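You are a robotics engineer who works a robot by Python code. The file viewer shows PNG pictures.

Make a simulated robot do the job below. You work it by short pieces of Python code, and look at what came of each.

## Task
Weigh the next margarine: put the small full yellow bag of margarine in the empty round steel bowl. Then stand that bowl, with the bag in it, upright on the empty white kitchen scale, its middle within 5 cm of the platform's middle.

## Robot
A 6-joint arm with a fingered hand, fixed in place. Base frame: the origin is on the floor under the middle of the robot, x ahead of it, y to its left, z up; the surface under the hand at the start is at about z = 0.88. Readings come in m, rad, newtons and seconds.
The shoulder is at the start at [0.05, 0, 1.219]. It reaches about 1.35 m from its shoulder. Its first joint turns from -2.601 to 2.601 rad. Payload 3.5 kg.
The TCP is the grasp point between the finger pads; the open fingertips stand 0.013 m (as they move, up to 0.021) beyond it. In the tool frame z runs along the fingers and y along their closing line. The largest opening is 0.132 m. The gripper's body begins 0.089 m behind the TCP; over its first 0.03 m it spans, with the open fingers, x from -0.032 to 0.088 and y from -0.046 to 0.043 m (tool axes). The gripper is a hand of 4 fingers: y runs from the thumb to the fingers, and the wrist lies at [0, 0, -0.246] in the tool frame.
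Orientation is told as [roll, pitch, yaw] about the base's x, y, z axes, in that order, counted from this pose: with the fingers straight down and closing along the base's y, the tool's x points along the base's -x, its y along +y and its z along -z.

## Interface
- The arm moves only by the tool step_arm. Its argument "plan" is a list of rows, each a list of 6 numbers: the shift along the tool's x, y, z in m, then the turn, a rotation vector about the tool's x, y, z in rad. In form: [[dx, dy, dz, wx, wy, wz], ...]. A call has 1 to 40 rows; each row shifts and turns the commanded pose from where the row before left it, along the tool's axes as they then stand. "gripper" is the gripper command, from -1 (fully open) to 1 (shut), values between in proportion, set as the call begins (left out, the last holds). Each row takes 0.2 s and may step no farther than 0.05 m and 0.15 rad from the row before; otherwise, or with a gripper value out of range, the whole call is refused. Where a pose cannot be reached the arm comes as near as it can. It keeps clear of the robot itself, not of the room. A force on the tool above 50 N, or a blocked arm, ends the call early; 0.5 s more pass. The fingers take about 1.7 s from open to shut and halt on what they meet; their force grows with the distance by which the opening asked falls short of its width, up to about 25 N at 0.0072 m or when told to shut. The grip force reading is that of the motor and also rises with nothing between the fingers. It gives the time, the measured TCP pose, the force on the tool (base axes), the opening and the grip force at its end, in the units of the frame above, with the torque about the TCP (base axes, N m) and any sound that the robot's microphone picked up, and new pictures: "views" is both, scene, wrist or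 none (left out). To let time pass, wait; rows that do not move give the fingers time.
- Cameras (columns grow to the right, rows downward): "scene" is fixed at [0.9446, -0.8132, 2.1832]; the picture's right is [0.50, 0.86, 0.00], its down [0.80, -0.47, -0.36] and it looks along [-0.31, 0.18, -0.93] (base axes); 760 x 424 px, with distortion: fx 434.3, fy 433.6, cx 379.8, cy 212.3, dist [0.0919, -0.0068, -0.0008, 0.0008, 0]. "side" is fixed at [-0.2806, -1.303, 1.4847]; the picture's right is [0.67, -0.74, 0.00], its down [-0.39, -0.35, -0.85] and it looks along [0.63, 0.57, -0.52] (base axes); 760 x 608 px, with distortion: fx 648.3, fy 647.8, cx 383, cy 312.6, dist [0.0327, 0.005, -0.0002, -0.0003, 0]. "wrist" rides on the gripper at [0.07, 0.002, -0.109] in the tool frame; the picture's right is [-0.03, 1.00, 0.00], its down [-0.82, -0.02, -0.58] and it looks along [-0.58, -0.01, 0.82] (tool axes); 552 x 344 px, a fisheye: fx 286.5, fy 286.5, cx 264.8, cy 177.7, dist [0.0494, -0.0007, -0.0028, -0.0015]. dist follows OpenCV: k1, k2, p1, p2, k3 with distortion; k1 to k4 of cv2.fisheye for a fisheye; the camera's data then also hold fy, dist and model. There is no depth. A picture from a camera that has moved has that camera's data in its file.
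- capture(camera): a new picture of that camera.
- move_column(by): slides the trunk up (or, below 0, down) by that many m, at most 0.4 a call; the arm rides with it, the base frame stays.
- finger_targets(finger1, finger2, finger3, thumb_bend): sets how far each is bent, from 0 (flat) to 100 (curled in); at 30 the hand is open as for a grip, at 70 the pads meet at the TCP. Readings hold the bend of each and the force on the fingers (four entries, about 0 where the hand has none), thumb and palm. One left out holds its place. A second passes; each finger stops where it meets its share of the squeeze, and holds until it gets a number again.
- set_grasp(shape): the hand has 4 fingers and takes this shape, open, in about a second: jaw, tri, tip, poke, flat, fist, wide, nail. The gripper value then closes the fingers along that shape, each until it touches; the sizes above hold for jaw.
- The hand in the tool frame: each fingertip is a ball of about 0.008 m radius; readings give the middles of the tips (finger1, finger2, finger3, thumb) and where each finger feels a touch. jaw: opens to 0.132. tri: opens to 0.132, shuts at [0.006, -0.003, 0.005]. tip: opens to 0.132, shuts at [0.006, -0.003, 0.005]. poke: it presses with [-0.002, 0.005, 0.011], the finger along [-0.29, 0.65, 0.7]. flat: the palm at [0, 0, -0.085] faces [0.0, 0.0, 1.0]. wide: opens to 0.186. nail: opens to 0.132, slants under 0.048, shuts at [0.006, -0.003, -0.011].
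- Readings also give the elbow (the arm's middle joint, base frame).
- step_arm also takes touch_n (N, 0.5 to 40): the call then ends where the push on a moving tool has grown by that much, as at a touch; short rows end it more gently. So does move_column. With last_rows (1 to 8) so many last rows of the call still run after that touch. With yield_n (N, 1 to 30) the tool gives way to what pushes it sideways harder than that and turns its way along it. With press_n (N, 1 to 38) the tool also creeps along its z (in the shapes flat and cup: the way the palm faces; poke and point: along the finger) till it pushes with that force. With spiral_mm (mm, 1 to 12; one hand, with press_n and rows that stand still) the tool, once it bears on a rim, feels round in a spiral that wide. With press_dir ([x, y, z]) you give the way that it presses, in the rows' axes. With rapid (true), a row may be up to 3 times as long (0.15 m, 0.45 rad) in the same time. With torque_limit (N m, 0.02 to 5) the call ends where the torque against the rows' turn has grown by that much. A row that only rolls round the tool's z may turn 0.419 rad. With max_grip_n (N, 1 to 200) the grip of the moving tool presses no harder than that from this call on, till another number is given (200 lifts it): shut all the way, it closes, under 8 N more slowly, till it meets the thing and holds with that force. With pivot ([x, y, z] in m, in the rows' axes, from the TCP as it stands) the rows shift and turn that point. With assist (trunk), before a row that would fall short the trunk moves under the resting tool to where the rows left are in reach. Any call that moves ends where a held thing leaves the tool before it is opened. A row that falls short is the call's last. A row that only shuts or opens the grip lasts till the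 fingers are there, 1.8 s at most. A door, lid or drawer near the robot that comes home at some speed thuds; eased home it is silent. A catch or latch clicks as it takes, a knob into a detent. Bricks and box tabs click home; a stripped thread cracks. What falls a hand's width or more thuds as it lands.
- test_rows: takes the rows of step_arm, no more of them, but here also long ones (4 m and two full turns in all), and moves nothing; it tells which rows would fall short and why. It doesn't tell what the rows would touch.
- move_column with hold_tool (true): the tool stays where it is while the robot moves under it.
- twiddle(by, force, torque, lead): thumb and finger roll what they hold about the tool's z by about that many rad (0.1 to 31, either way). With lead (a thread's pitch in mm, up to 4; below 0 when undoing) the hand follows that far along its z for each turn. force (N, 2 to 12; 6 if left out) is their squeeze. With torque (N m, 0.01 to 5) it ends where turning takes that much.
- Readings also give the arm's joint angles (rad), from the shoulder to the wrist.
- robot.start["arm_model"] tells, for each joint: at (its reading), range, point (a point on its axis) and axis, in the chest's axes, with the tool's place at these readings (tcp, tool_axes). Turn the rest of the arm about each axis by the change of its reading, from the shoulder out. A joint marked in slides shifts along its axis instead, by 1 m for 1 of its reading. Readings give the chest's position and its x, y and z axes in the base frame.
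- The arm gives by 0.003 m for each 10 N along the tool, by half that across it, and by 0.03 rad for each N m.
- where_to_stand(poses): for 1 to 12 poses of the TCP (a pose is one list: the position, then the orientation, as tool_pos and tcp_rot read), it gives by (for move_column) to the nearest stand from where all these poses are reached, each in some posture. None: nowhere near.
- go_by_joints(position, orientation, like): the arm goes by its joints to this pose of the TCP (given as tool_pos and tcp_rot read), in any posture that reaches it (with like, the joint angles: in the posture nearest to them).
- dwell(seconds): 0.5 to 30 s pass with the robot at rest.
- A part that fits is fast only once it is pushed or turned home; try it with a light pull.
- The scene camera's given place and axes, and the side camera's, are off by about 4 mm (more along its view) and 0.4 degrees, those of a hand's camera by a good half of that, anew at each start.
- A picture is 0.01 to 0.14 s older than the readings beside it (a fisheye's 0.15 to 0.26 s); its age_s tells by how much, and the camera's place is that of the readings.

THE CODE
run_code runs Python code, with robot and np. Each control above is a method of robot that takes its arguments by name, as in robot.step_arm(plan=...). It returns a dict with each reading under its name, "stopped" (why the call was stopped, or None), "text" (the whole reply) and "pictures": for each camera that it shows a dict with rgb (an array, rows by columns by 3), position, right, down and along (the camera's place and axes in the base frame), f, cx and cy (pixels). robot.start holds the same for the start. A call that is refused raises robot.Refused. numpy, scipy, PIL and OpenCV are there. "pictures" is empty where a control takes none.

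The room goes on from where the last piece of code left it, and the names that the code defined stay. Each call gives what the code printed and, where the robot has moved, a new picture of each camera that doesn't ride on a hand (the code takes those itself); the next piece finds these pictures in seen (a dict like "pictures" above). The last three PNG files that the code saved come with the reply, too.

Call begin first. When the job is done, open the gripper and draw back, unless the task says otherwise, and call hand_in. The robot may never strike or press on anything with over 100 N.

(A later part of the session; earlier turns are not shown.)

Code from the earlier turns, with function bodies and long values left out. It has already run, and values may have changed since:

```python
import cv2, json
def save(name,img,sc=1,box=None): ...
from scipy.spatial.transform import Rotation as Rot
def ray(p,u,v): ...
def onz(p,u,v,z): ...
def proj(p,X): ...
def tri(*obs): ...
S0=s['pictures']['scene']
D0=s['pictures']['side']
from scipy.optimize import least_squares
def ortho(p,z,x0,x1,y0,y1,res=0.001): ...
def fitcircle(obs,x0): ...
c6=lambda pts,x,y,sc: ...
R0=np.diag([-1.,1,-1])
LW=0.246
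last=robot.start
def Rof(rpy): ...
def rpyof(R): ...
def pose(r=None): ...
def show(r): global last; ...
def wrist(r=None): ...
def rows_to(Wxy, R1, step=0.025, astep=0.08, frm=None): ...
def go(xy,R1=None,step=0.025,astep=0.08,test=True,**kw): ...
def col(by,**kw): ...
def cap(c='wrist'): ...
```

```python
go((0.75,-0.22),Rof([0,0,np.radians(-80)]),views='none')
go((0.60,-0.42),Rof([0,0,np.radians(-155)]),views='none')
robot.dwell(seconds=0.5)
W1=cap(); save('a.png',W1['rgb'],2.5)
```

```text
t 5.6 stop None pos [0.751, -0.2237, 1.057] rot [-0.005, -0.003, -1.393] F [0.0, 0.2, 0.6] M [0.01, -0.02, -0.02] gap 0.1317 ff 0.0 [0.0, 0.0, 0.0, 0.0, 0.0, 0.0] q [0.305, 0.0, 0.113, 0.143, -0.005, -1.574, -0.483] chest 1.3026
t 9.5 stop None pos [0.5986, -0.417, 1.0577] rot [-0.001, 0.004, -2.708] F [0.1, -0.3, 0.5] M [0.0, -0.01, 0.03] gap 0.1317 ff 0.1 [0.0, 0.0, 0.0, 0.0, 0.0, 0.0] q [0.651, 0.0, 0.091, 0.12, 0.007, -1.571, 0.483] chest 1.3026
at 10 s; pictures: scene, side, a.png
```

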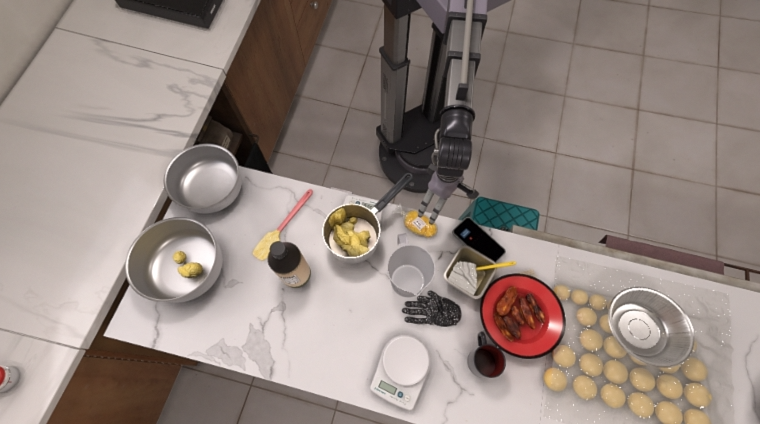

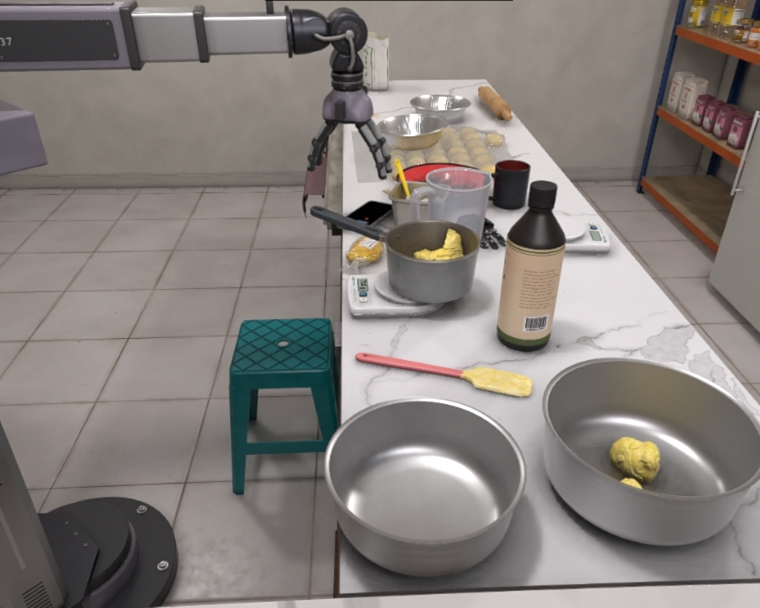

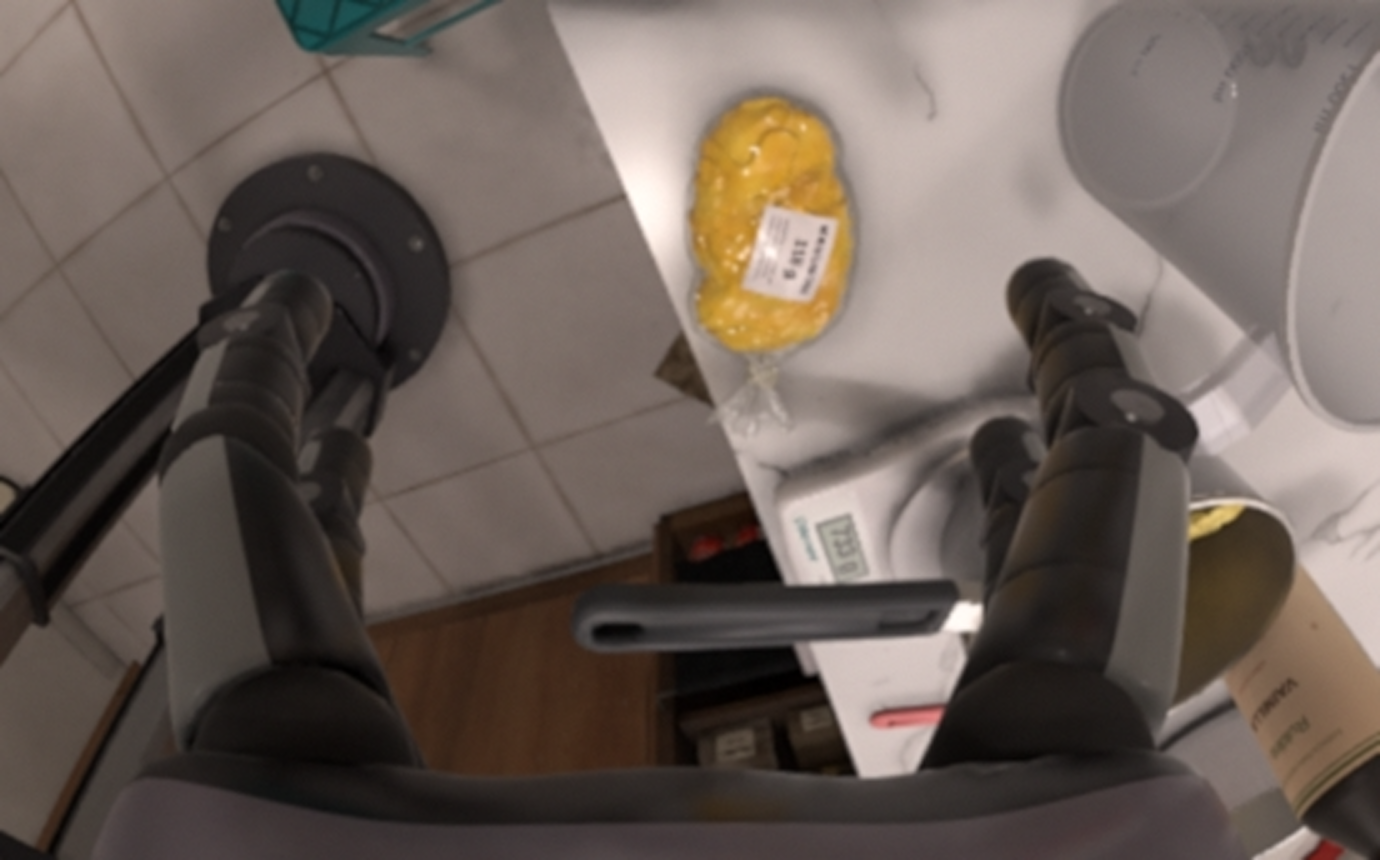

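```python
go((0.66,-0.44),Rof([0,0,np.radians(-155)]),views='none',gripper=-0.45)
robot.dwell(seconds=0.5)
W2=cap(); save('a.png',W2['rgb'],2.5)
go((0.603,-0.466),Rof([0,0,np.radians(-155)]),views='none')
r=robot.dwell(seconds=0.5); print(r['fingertips'],r['bend'])
W3=cap(); save('b.png',W3['rgb'],2.5)
D=cap('side'); save('c.png',D['rgb'],4,(290,60,520,330))
```

```text
t 11.0 stop None pos [0.6623, -0.4409, 1.0572] rot [0.0, -0.006, -2.706] F [0.0, -0.2, -0.5] M [-0.02, -0.07, -0.01] gap 0.0963 ff 5.9 [0.0, 0.1, 0.0, 0.0, 0.1, 0.0] q [0.623, 0.0, 0.122, 0.152, -0.005, -1.574, 0.511] chest 1.3026
t 12.5 stop None pos [0.602, -0.4653, 1.0574] rot [-0.006, 0.005, -2.704] F [-0.6, -0.8, 0.2] M [-0.01, 0.03, 0.02] gap 0.0925 ff 0.1 [0.0, 0.0, 0.1, 0.0, 0.0, 0.1] q [0.703, 0.0, 0.106, 0.134, 0.007, -1.573, 0.429] chest 1.3026
[[0.0185, 0.0561, 0.0057], [-0.0176, 0.0566, 0.0052], [-0.0178, -0.0557, 0.0052], [0.0187, -0.0552, 0.0047]] [41.0, 41.0, 41.0, 42.0]
at 13 s; pictures: scene, side, a.png, b.png, c.png
```

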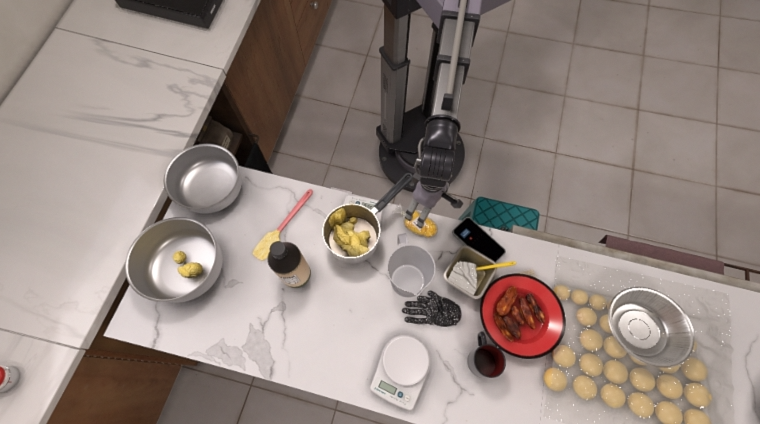

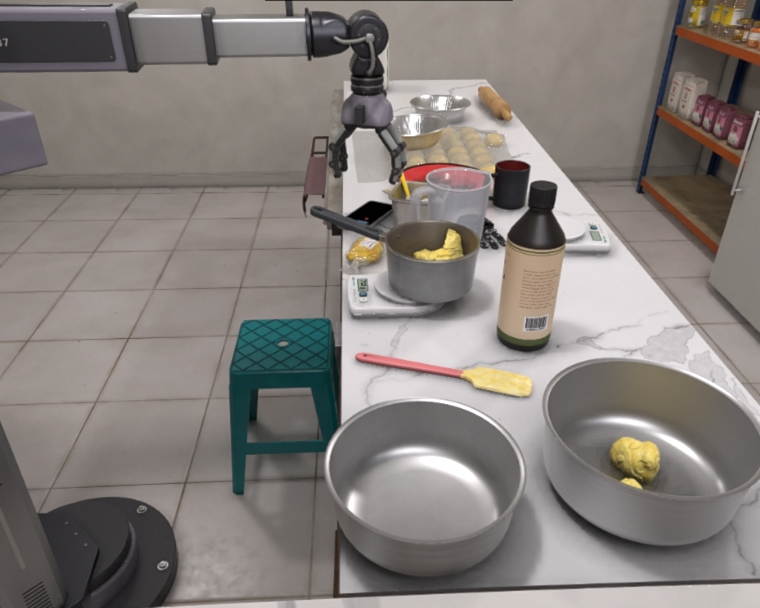

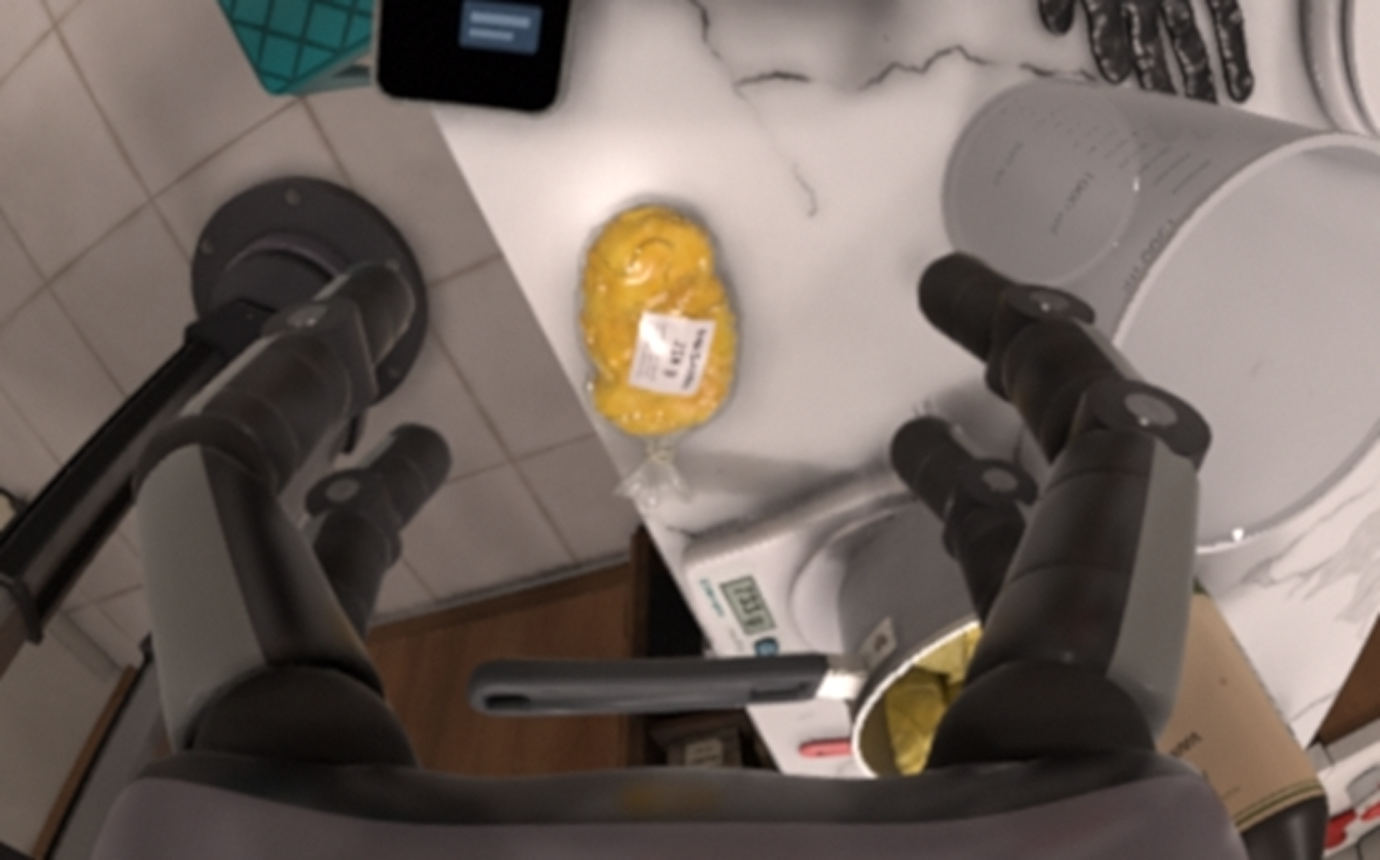

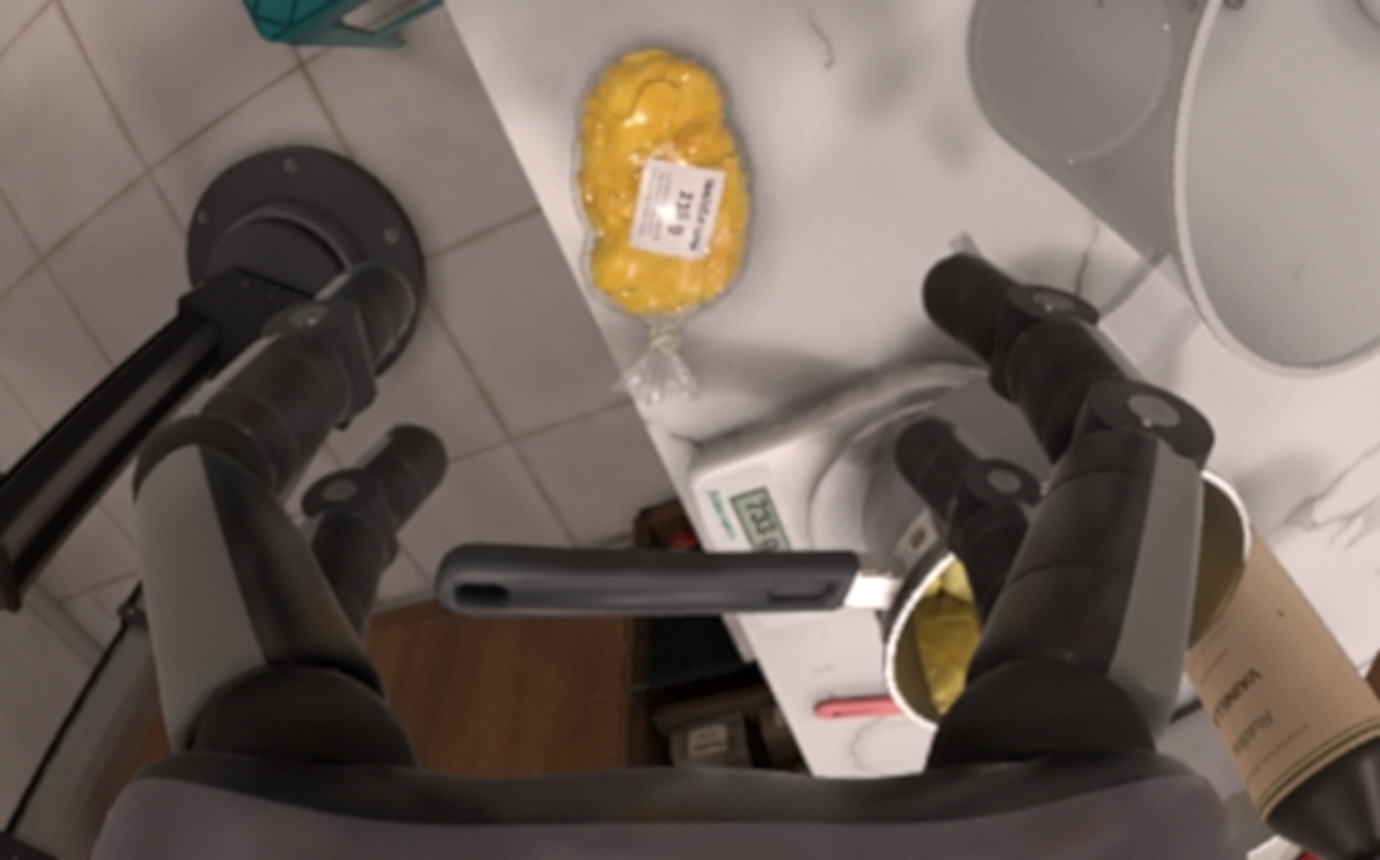

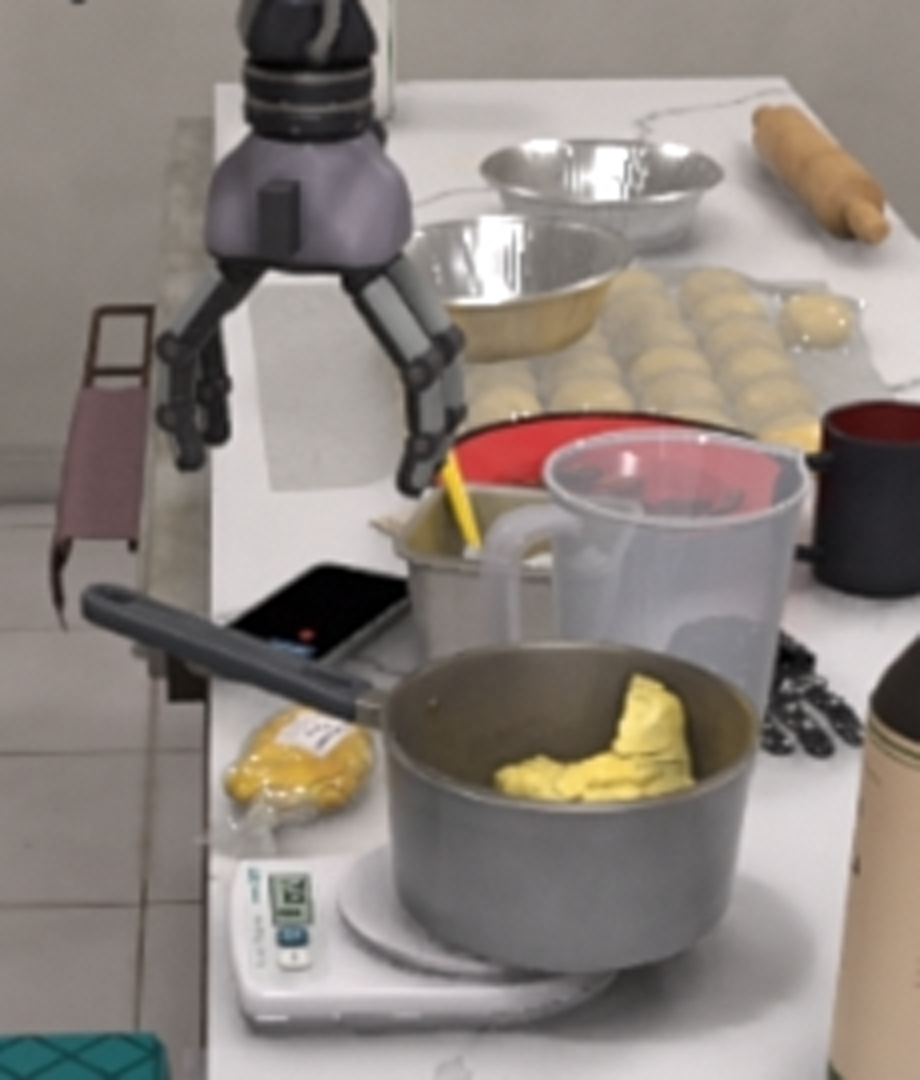

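```python
q=lambda u,v,sc=2.5:((u+0.5)/sc-0.5,(v+0.5)/sc-0.5)
def t3(a,b,c): return tri(*[(P,*q(*x)) for P,x in zip((W1,W2,W3),(a,b,c)) if x is not None])
print('label TL',t3((766,206),(643,314),(646,159)))
print('label TR',t3((838,220),(714,322),(725,172)))
print('label BR',t3((808,302),(694,395),(705,259)))
print('label BL',t3((743,287),(628,385),(629,247)))
print('vein end',t3((932,118),(812,214),(828,66)))
print('knot',t3((763,372),(657,455),(665,340)))
print('handle hole',t3((617,632),(508,699),(480,594)))
print('handle root',t3((955,585),(828,657),(857,555)))
print('jug handle top', tri((W1,*q(1200,430)),(W3,*q(1130,375))))
for P in (W1,W3):
    im=P['rgb'].astype(int); hsv=cv2.cvtColor(P['rgb'],cv2.COLOR_RGB2HSV)
    m=((hsv[...,1]>120)&(hsv[...,2]>120)&(hsv[...,0]>10)&(hsv[...,0]<35)).astype(np.uint8); m[150:]=0
    c=max(cv2.findContours(m,cv2.RETR_EXTERNAL,cv2.CHAIN_APPROX_NONE)[0],key=cv2.contourArea)[:,0]
    for z in (0.89,0.90):
        X=np.array([onz(P,u,v,z)[:2] for u,v in c]).astype(np.float32)
        print(z,cv2.minAreaRect(X*1000),cv2.fitEllipse(X*1000))
save('a.png',ortho(W1,1.02,0.45,0.85,-0.7,-0.35,0.0005))
save('b.png',ortho(W3,0.895,0.45,0.85,-0.7,-0.35,0.0005))
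save('c.png',ortho(S0,1.02,0.45,0.85,-0.7,-0.35,0.0005))
```

```text
label TL (array([ 0.6099, -0.4551,  0.9052]), [0.00031768863612977407, 0.0008283028351203607, 0.0005795124489847567])
label TR (array([ 0.6163, -0.4839,  0.9009]), [0.0004817385859026252, 0.0010293150095680916, 0.0006518200761501811])
label BR (array([ 0.5797, -0.4921,  0.8972]), [0.0005685003484593733, 0.0010052418923590873, 0.0015162926741998845])
label BL (array([ 0.5753, -0.4627,  0.9024]), [0.00038160226397268305, 0.0008964651843996569, 0.0006182677202391609])
vein end (array([ 0.6686, -0.5062,  0.8761]), [0.0008224597690213028, 0.001072612382970016, 0.0002599962710442128])
knot (array([ 0.5379, -0.4931,  0.8894]), [0.0005787194554927346, 0.0016329299245189022, 0.001571759373038805])
handle hole (array([ 0.4797, -0.4526,  1.0042]), [0.000854610381850457, 0.0006246327019142151, 0.0002628346761271702])
handle root (array([ 0.525 , -0.5789,  0.976 ]), [0.0009142742978216832, 0.0005388127454187578, 0.0005834074048235809])
jug handle top (array([ 0.6325, -0.6204,  0.9828]), [0.002568071217935632, 0.0025680712179353563])
0.89 ((598.22314453125, -465.7993469238281), (106.83293151855469, 63.809364318847656), 28.9499568939209) ((595.802490234375, -466.27960205078125), (63.60873794555664, 110.51315307617188), 117.51366424560547)
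0.9 ((600.5715942382812, -463.1035461425781), (102.97750854492188, 61.50658416748047), 28.94996452331543) ((598.2383422851562, -463.5664978027344), (61.313209533691406, 106.52495574951172), 117.513671875)
0.89 ((598.8353881835938, -466.62811279296875), (106.23973083496094, 63.730613708496094), 29.508520126342773) ((596.452392578125, -467.2071228027344), (63.434417724609375, 109.97686767578125), 117.30042266845703)
0.9 ((601.2400512695312, -465.6466369628906), (102.39606475830078, 61.424861907958984), 29.508562088012695) ((598.9432983398438, -466.2046813964844), (61.139404296875, 105.99795532226562), 117.30042266845703)
at 13 s; pictures: a.png, b.png, c.png
```

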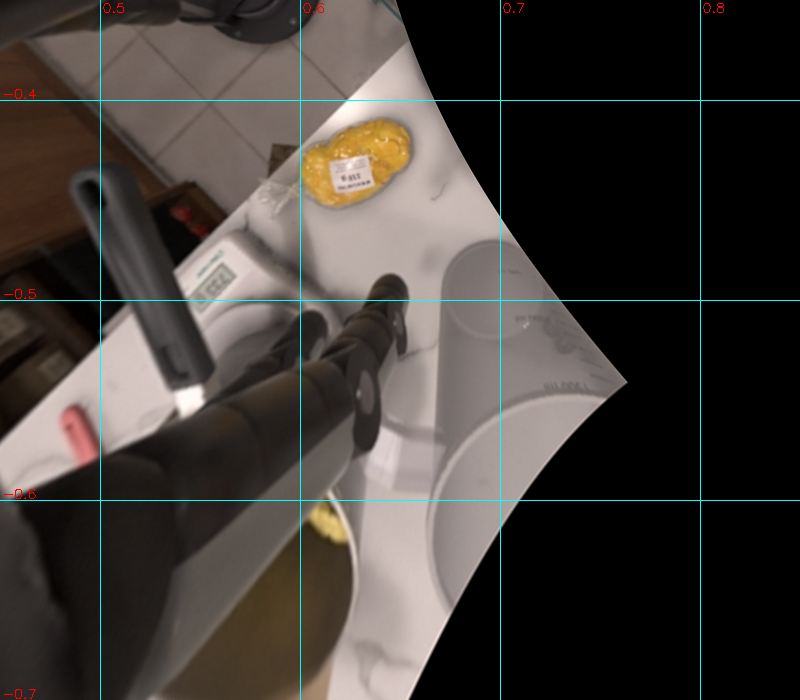

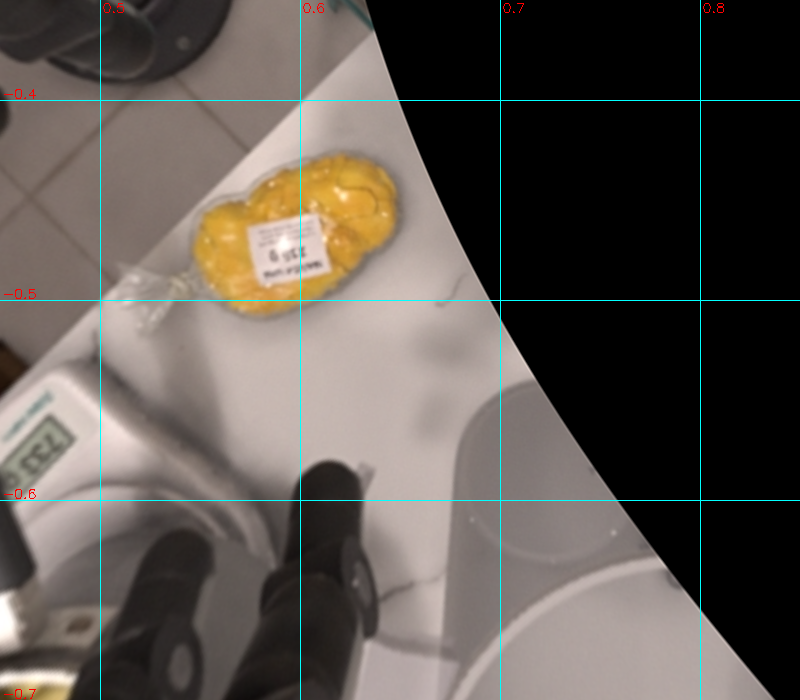

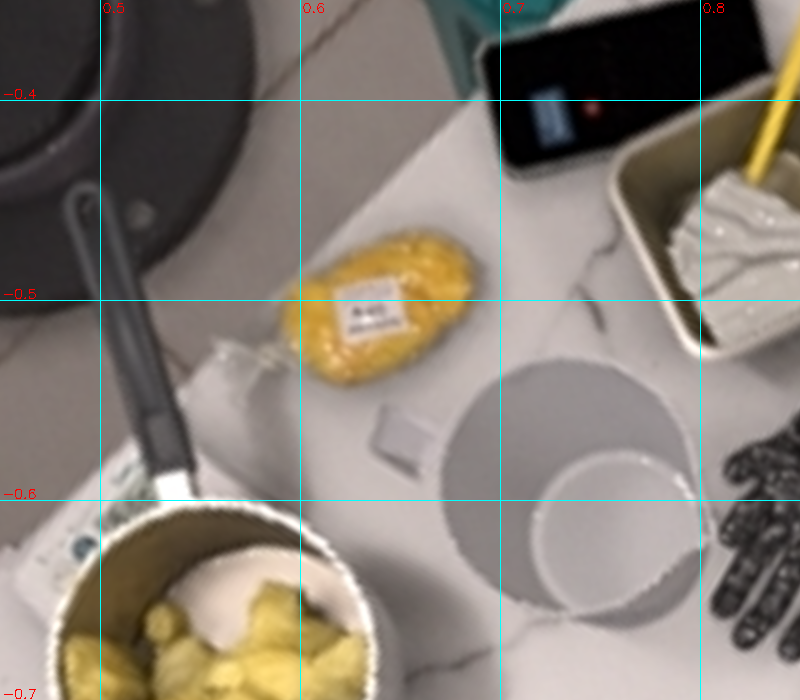

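```python
go((0.598,-0.4660),Rof([0,0,np.radians(-152)]),views='none',gripper=-0.38)
show(robot.dwell(seconds=0.5))
col(-0.11,touch_n=3)
W4=cap(); save('a.png',W4['rgb'],2.5)
D=cap('side'); save('c.png',D['rgb'],4,(290,110,520,330))
```

```text
t 13.5 stop None pos [0.5964, -0.4652, 1.0579] rot [0.009, -0.004, -2.655] F [0.0, 0.1, 0.1] M [0.01, -0.02, -0.01] gap 0.0928 ff 0.1 [0.1, 0.0, 0.1, 0.0, 0.1, 0.0] q [0.703, 0.0, 0.105, 0.133, -0.007, -1.564, 0.38] chest 1.3026
t 14.0 stop None pos [0.5965, -0.4652, 1.0579] rot [0.009, -0.005, -2.655] F [-0.4, -0.8, -0.1] M [0.01, 0.0, -0.03] gap 0.0928 ff 0.1 [0.1, 0.0, 0.1, 0.1, 0.1, 0.1] q [0.703, 0.0, 0.105, 0.133, -0.007, -1.566, 0.38] chest 1.3026
t 21.4 stop None pos [0.5975, -0.4659, 0.9478] rot [0.009, -0.005, -2.655] F [-0.1, 0.7, -0.3] M [0.01, 0.01, 0.0] gap 0.0928 ff 0.0 [0.1, 0.1, 0.0, 0.0, 0.1, 0.1] q [0.703, 0.0, 0.105, 0.133, -0.007, -1.566, 0.38] chest 1.1937
at 21 s; pictures: scene, side, a.png, c.png
```

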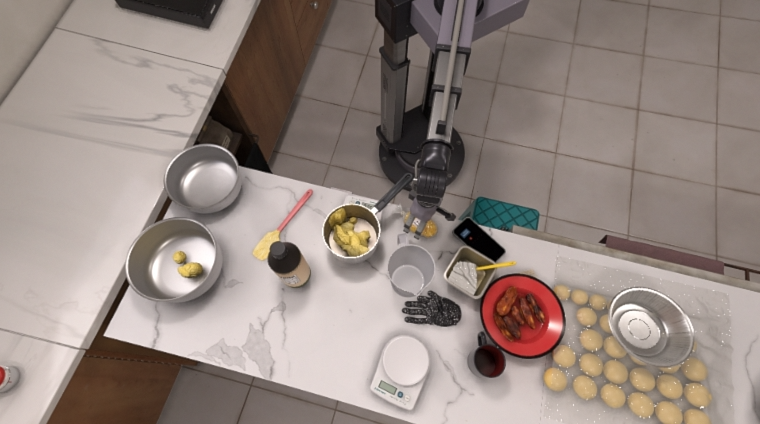

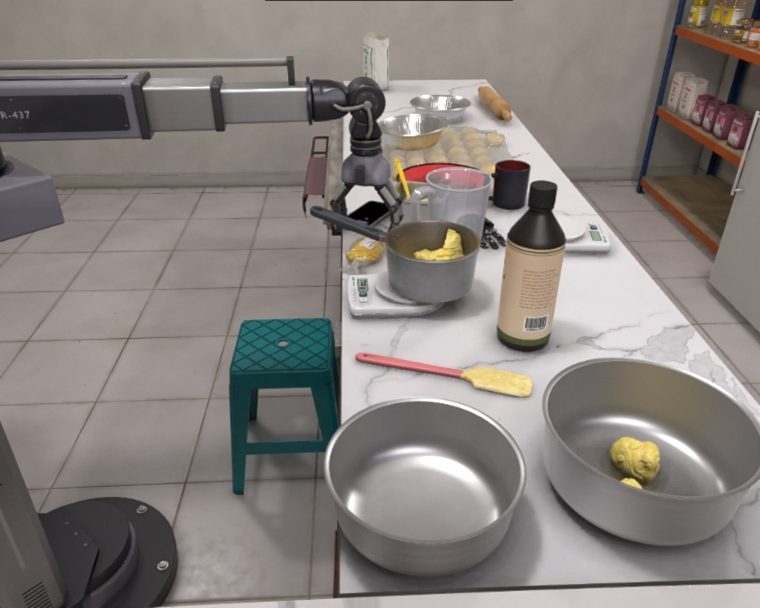

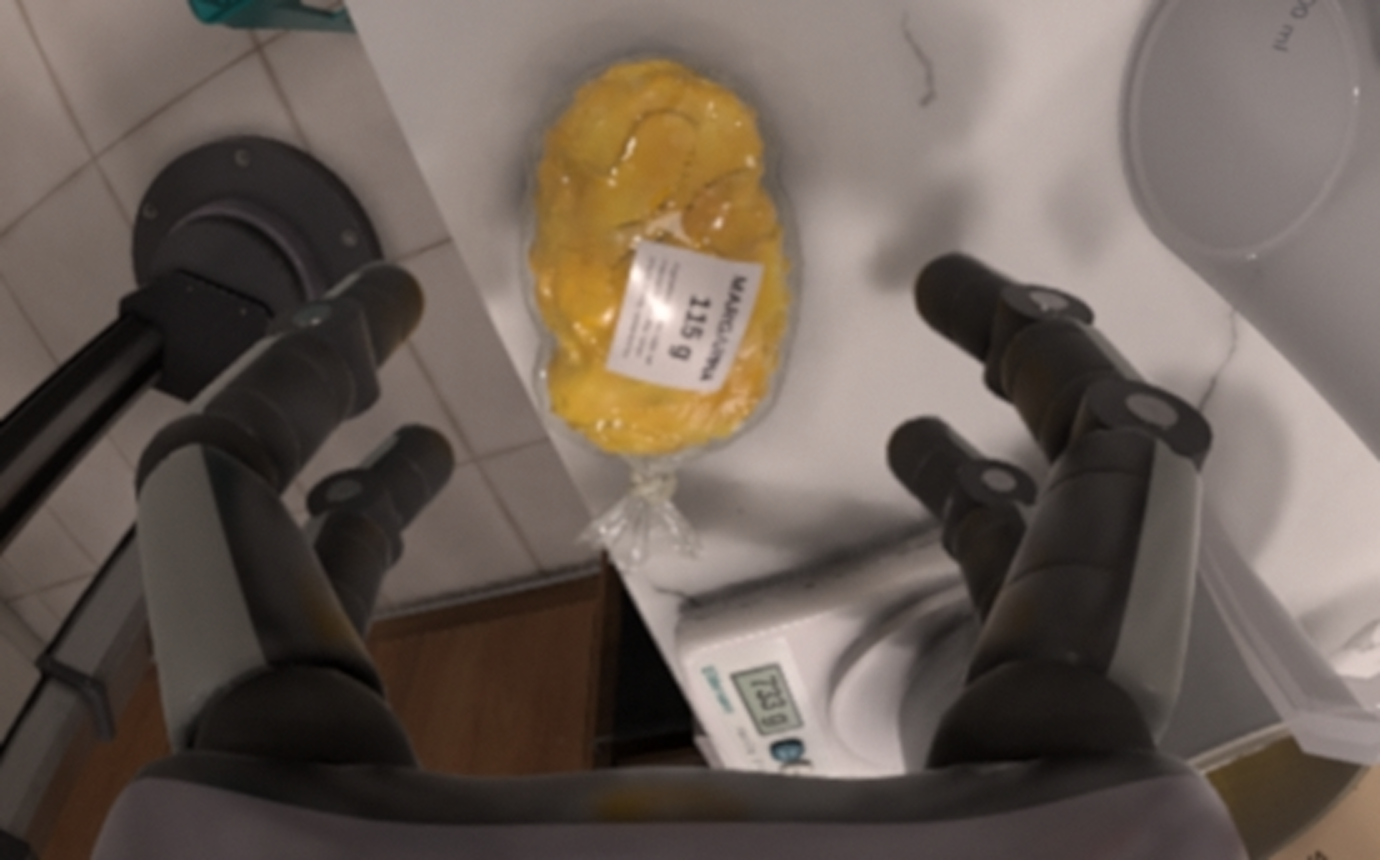

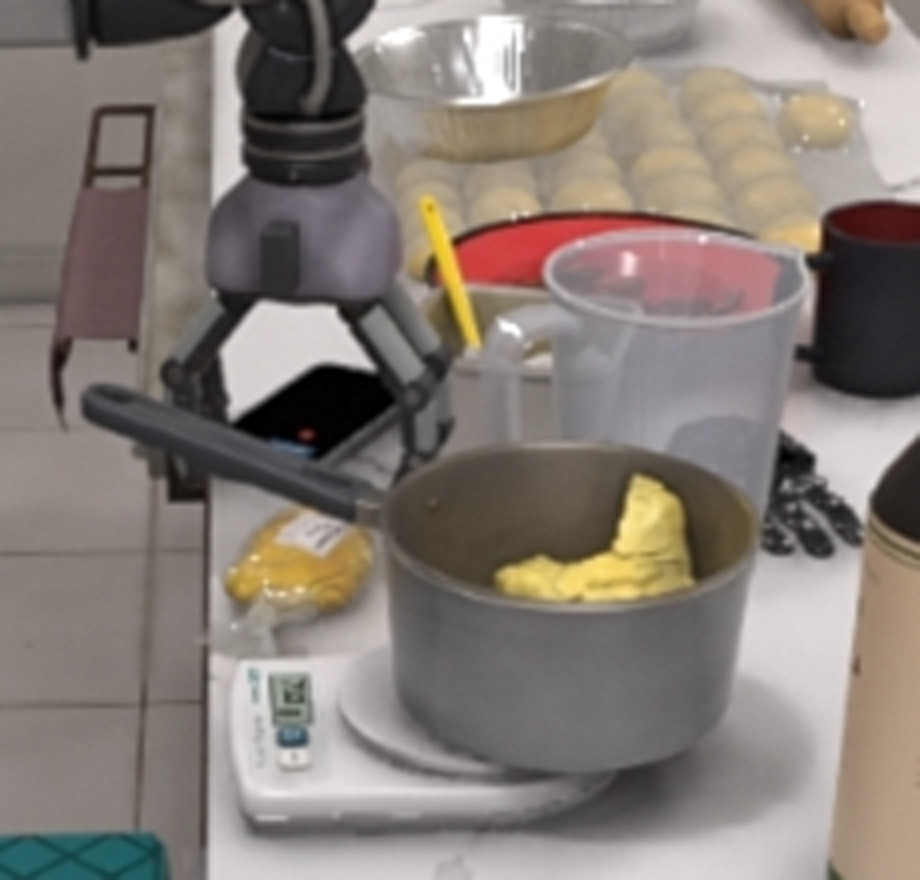

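```python
print('vein',tri((W1,*q(932,118)),(W2,*q(812,214)),(W3,*q(828,66)),(W4,*q(927,103))))
print('label',tri((W1,*q(766,206)),(W2,*q(643,314)),(W3,*q(646,159)),(W4,*q(640,241))))
col(-0.054,touch_n=2.5)
W5=cap(); save('a.png',W5['rgb'],2.5)
print(last['fingertips'])
```

```text
vein (array([ 0.6688, -0.506 ,  0.8763]), [0.0010157494544105914, 0.0008925868158772953, 0.0004806491548829786, 0.0006938539347284735])
label (array([ 0.61  , -0.4552,  0.9042]), [0.0006254675315828016, 0.0009825632852026834, 0.0005208765041265626, 0.001181324628428183])
t 25.3 stop None pos [0.5967, -0.4663, 0.8939] rot [0.009, -0.005, -2.655] F [0.5, 0.2, -0.4] M [0.02, 0.0, 0.01] gap 0.0928 ff 0.1 [0.1, 0.0, 0.0, 0.1, 0.1, 0.0] q [0.703, 0.0, 0.105, 0.133, -0.007, -1.566, 0.38] chest 1.141
[[0.0174, 0.0535, 0.0053], [-0.0182, 0.0543, 0.0049], [-0.0181, -0.0541, 0.0048], [0.0186, -0.0544, 0.005]]
at 25 s; pictures: scene, side, a.png
```

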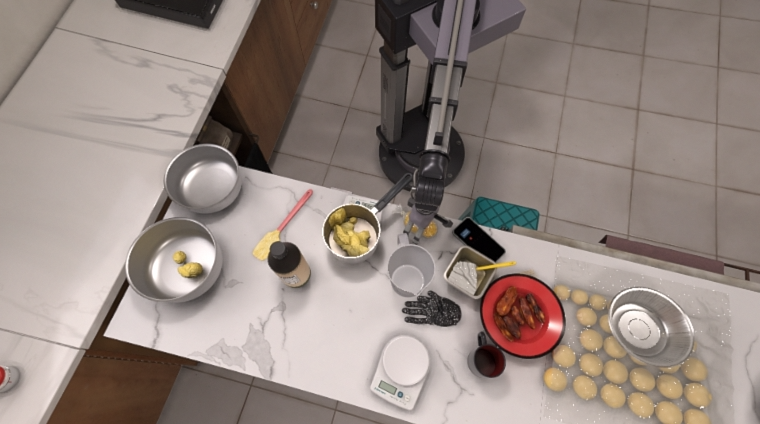

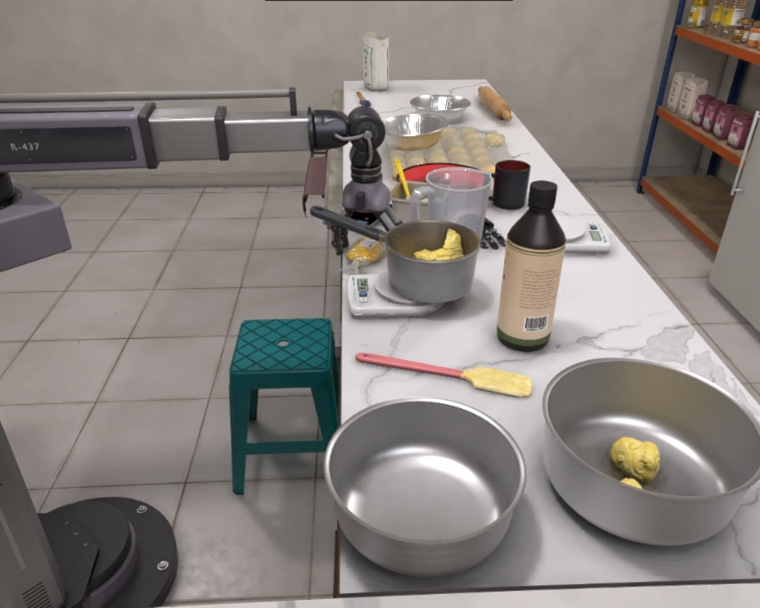

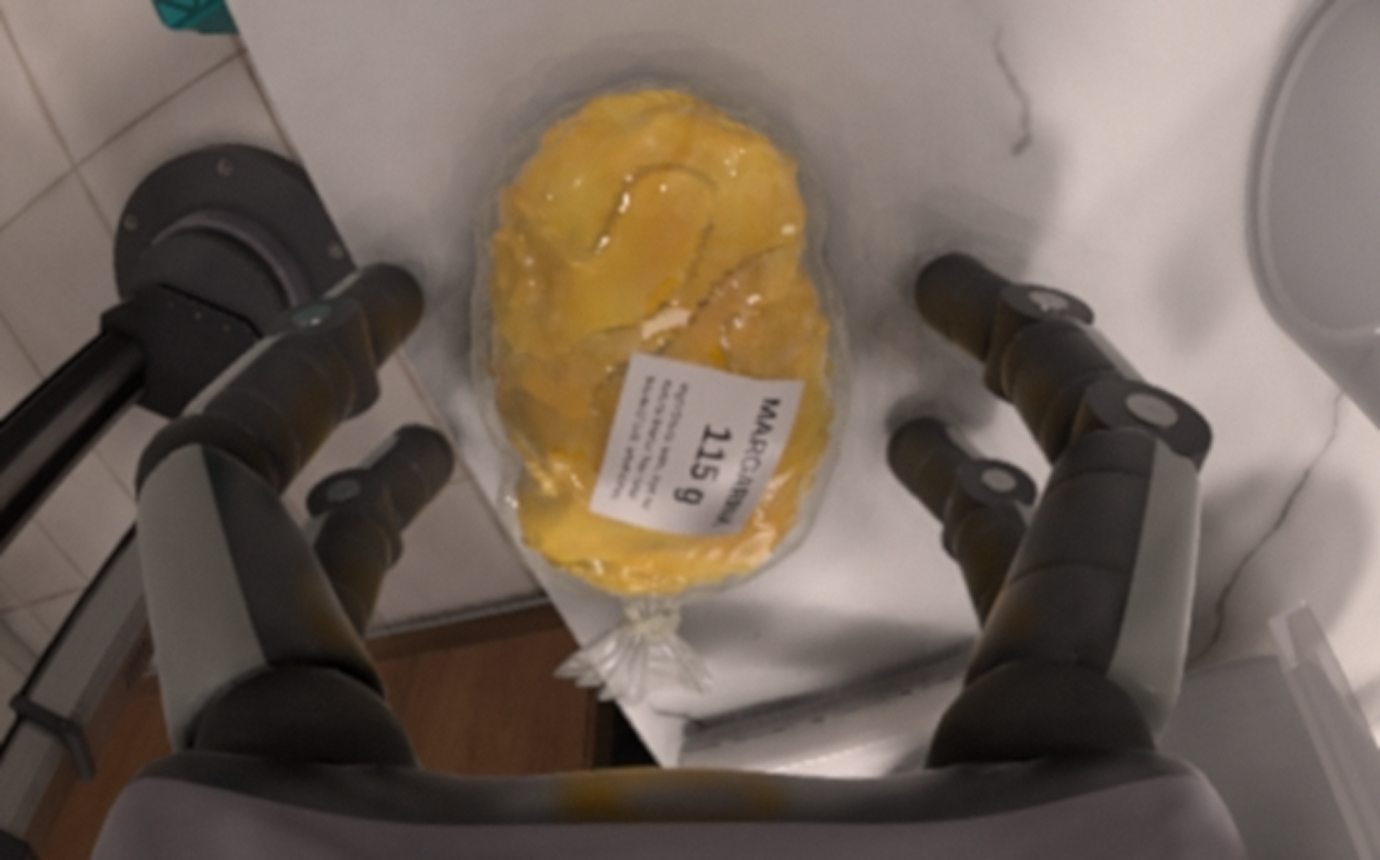

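```python
col(-0.003,touch_n=2.5)
Z=[0,0,0,0,0,0]
r=robot.dwell(seconds=1.0); show(r)
r=show(robot.step_arm(plan=[Z]*10,gripper=1,max_grip_n=8,views='none')); print(r['text'])
W6=cap(); save('a.png',W6['rgb'],2)
```

```text
t 26.1 stop the force on the tool changed by as much as was asked; the commanded pose is now the measured one pos [0.5969, -0.4656, 0.8932] rot [0.008, -0.002, -2.655] F [0.0, -0.8, 2.6] M [0.1, 0.03, -0.04] gap 0.0928 ff 0.0 [0.5, 0.1, 0.0, 0.0, 2.7, 0.1] q [0.703, 0.0, 0.106, 0.133, -0.003, -1.566, 0.379] chest 1.1397
t 27.1 stop None pos [0.5969, -0.4656, 0.8934] rot [0.011, -0.002, -2.655] F [1.2, -1.3, 4.5] M [0.03, -0.1, -0.02] gap 0.0916 ff 0.2 [2.7, 0.1, 0.0, 0.0, 2.3, 0.1] q [0.703, 0.0, 0.105, 0.131, -0.005, -1.562, 0.38] chest 1.1398
t 29.3 stop None pos [0.5965, -0.4653, 0.8935] rot [0.008, -0.002, -2.654] F [-0.2, 0.2, 7.9] M [0.13, -0.09, 0.0] gap 0.0649 ff 0.1 [2.2, 1.2, 0.1, 0.1, 4.0, 0.0] q [0.703, 0.0, 0.105, 0.131, -0.005, -1.566, 0.379] chest 1.1398
t: 29.3
tool_pos: [0.5965, -0.4653, 0.8935]
tcp_rot: [0.008, -0.002, -2.654]
wrist_force: [-0.2, 0.2, 7.9]
mean force: [-0.14, -0.25, 4.74]
moment: [0.13, -0.09, 0.0]
finger_gap: 0.0649
finger_force: 0.1
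shape: jaw
bend: [53.0, 50.0, 46.0, 51.0]
finger forces: [2.2, 1.2, 0.1, 0.1, 4.0, 0.0]
fingertips: [[0.0181, 0.036, 0.005], [-0.018, 0.0409, 0.0049], [-0.0179, -0.0488, 0.0048], [0.0176, -0.039, 0.0049]]
touch: [[0.0191, 0.0366, 0.014], [-0.0186, 0.0413, 0.0144], -, [0.0203, -0.0443, 0.0128]]
joint angles: [0.703, 0.0, 0.105, 0.131, -0.005, -1.566, 0.379]
elbow: [0.5199, -0.3973, 1.1391]
joints allow a turn about the tool's z of: [2.618, -3.316]
trunk travel left (down, up): [-0.805, 0.165]
chest position: [-0.0016, 0.0005, 1.1398]
chest axes: [[1.0, 0.0, 0.0004], [0.0, 1.0, -0.0003], [-0.0004, 0.0003, 1.0]]
at 29 s; pictures: scene, side, a.png
```

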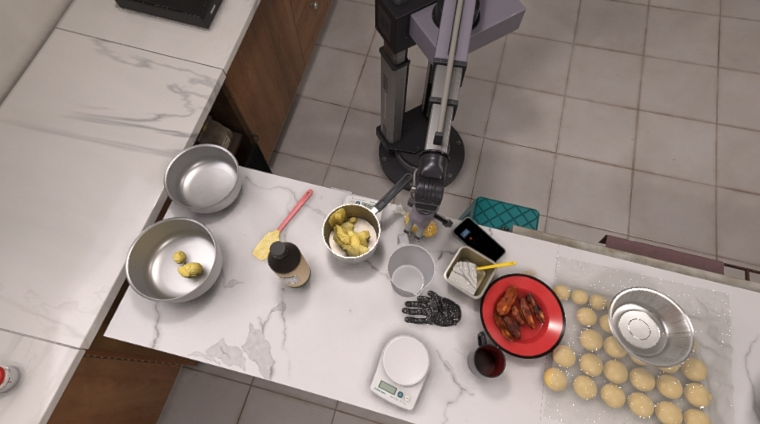

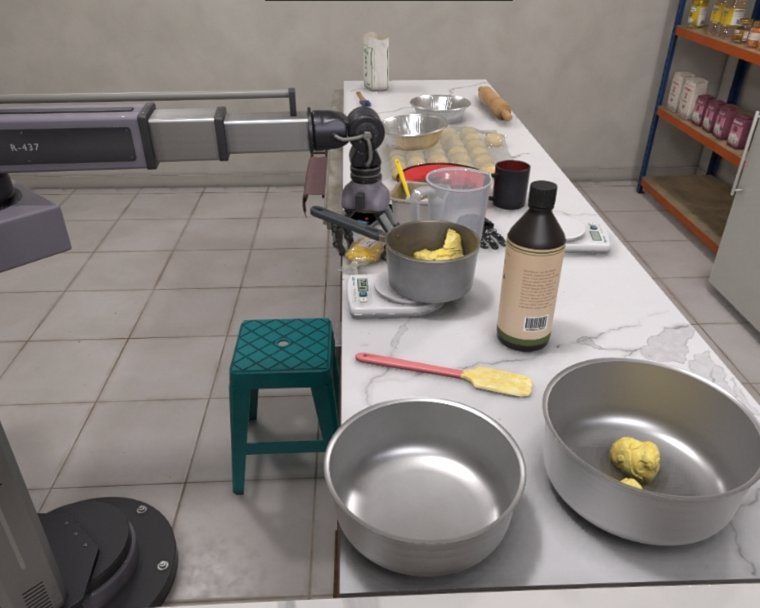

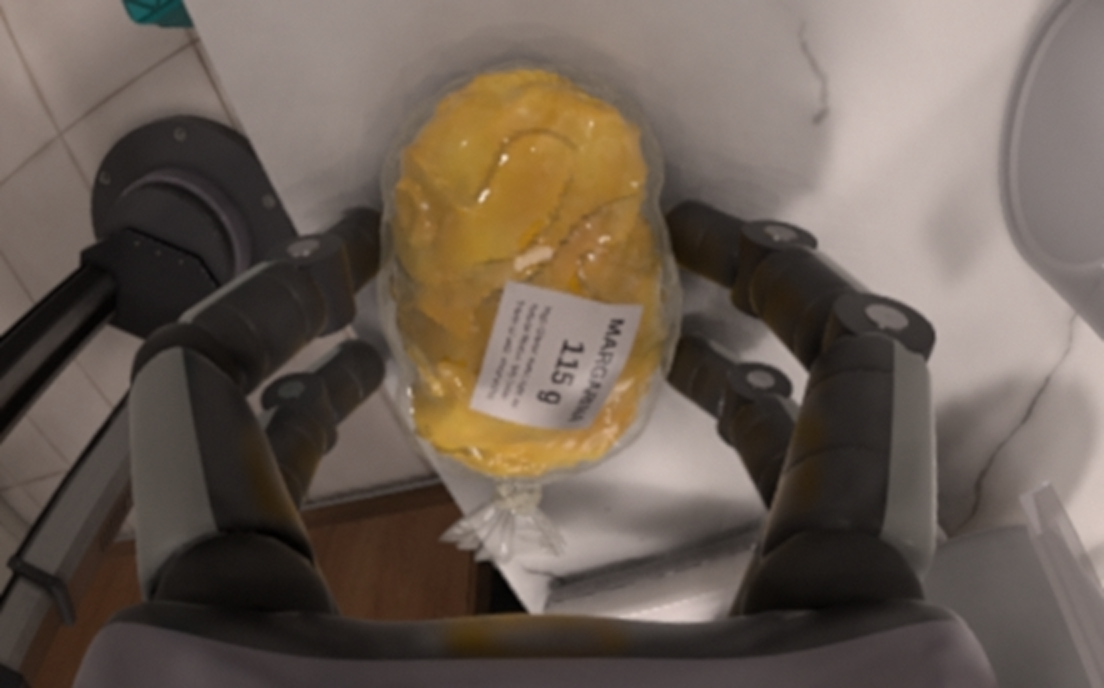

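```python
col(0.002)
r=show(robot.step_arm(plan=[Z]*8,gripper=1,max_grip_n=8,views='none')); print(r['fingertips'],r.get('touch'))
W6=cap(); save('a.png',W6['rgb'],2)
```

```text
t 30.2 stop None pos [0.5977, -0.4668, 0.8946] rot [0.008, -0.005, -2.655] F [0.1, 0.6, -0.8] M [0.01, 0.03, 0.01] gap 0.0591 ff 8.1 [0.0, 0.0, 0.1, 0.0, 0.0, 0.0] q [0.703, 0.0, 0.106, 0.133, -0.007, -1.566, 0.38] chest 1.1422
t 32.3 stop None pos [0.5974, -0.4666, 0.895] rot [0.009, -0.004, -2.655] F [0.2, 0.0, -1.7] M [0.02, 0.01, 0.0] gap 0.0483 ff 8.5 [0.0, 0.1, 0.0, 0.0, 0.0, 0.1] q [0.703, 0.0, 0.105, 0.133, -0.007, -1.566, 0.38] chest 1.1423
[[0.018, 0.0282, 0.0049], [-0.0175, 0.032, 0.0055], [-0.0175, -0.0361, 0.0057], [0.0192, -0.0319, 0.0058]] None
at 32 s; pictures: scene, side, a.png
```

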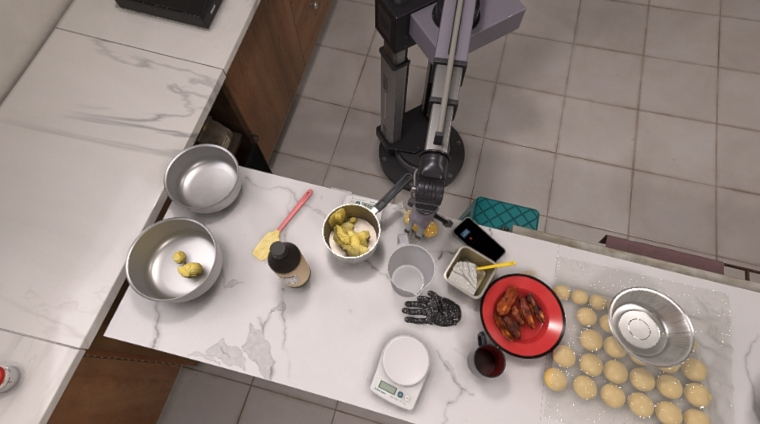

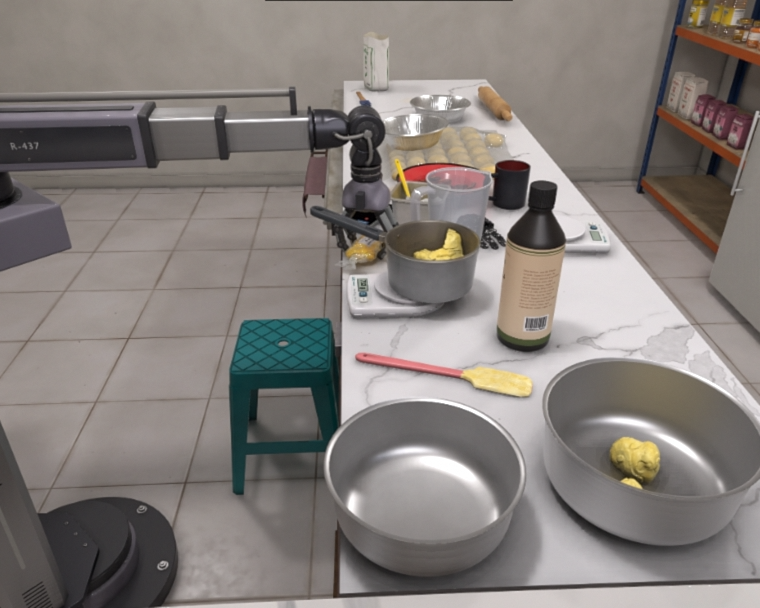

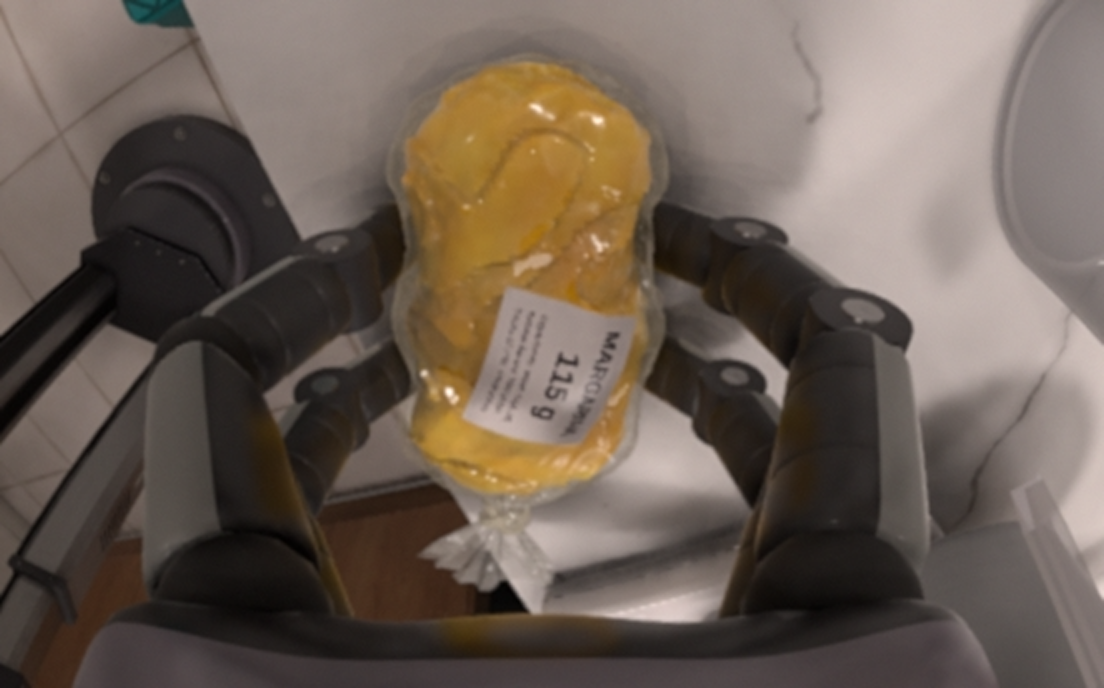

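```python
col(0.025,touch_n=8)
show(robot.dwell(seconds=1.0))
W7=cap(); save('a.png',W7['rgb'],2)
D=cap('side'); save('c.png',D['rgb'],5,(290,160,470,310))
```

```text
t 34.4 stop None pos [0.597, -0.466, 0.92] rot [0.009, -0.004, -2.655] F [0.1, 0.6, -1.1] M [0.01, 0.0, -0.01] gap 0.044 ff 7.4 [0.1, 0.0, 0.0, 0.1, 0.1, 0.1] q [0.703, 0.0, 0.106, 0.133, -0.007, -1.566, 0.38] chest 1.1663
t 35.4 stop None pos [0.597, -0.466, 0.92] rot [0.009, -0.004, -2.655] F [0.1, -0.5, -1.1] M [0.01, 0.0, 0.01] gap 0.0423 ff 8.1 [0.0, 0.0, 0.0, 0.0, 0.0, 0.0] q [0.703, 0.0, 0.106, 0.133, -0.007, -1.566, 0.38] chest 1.1663
at 35 s; pictures: scene, side, a.png, c.png
```

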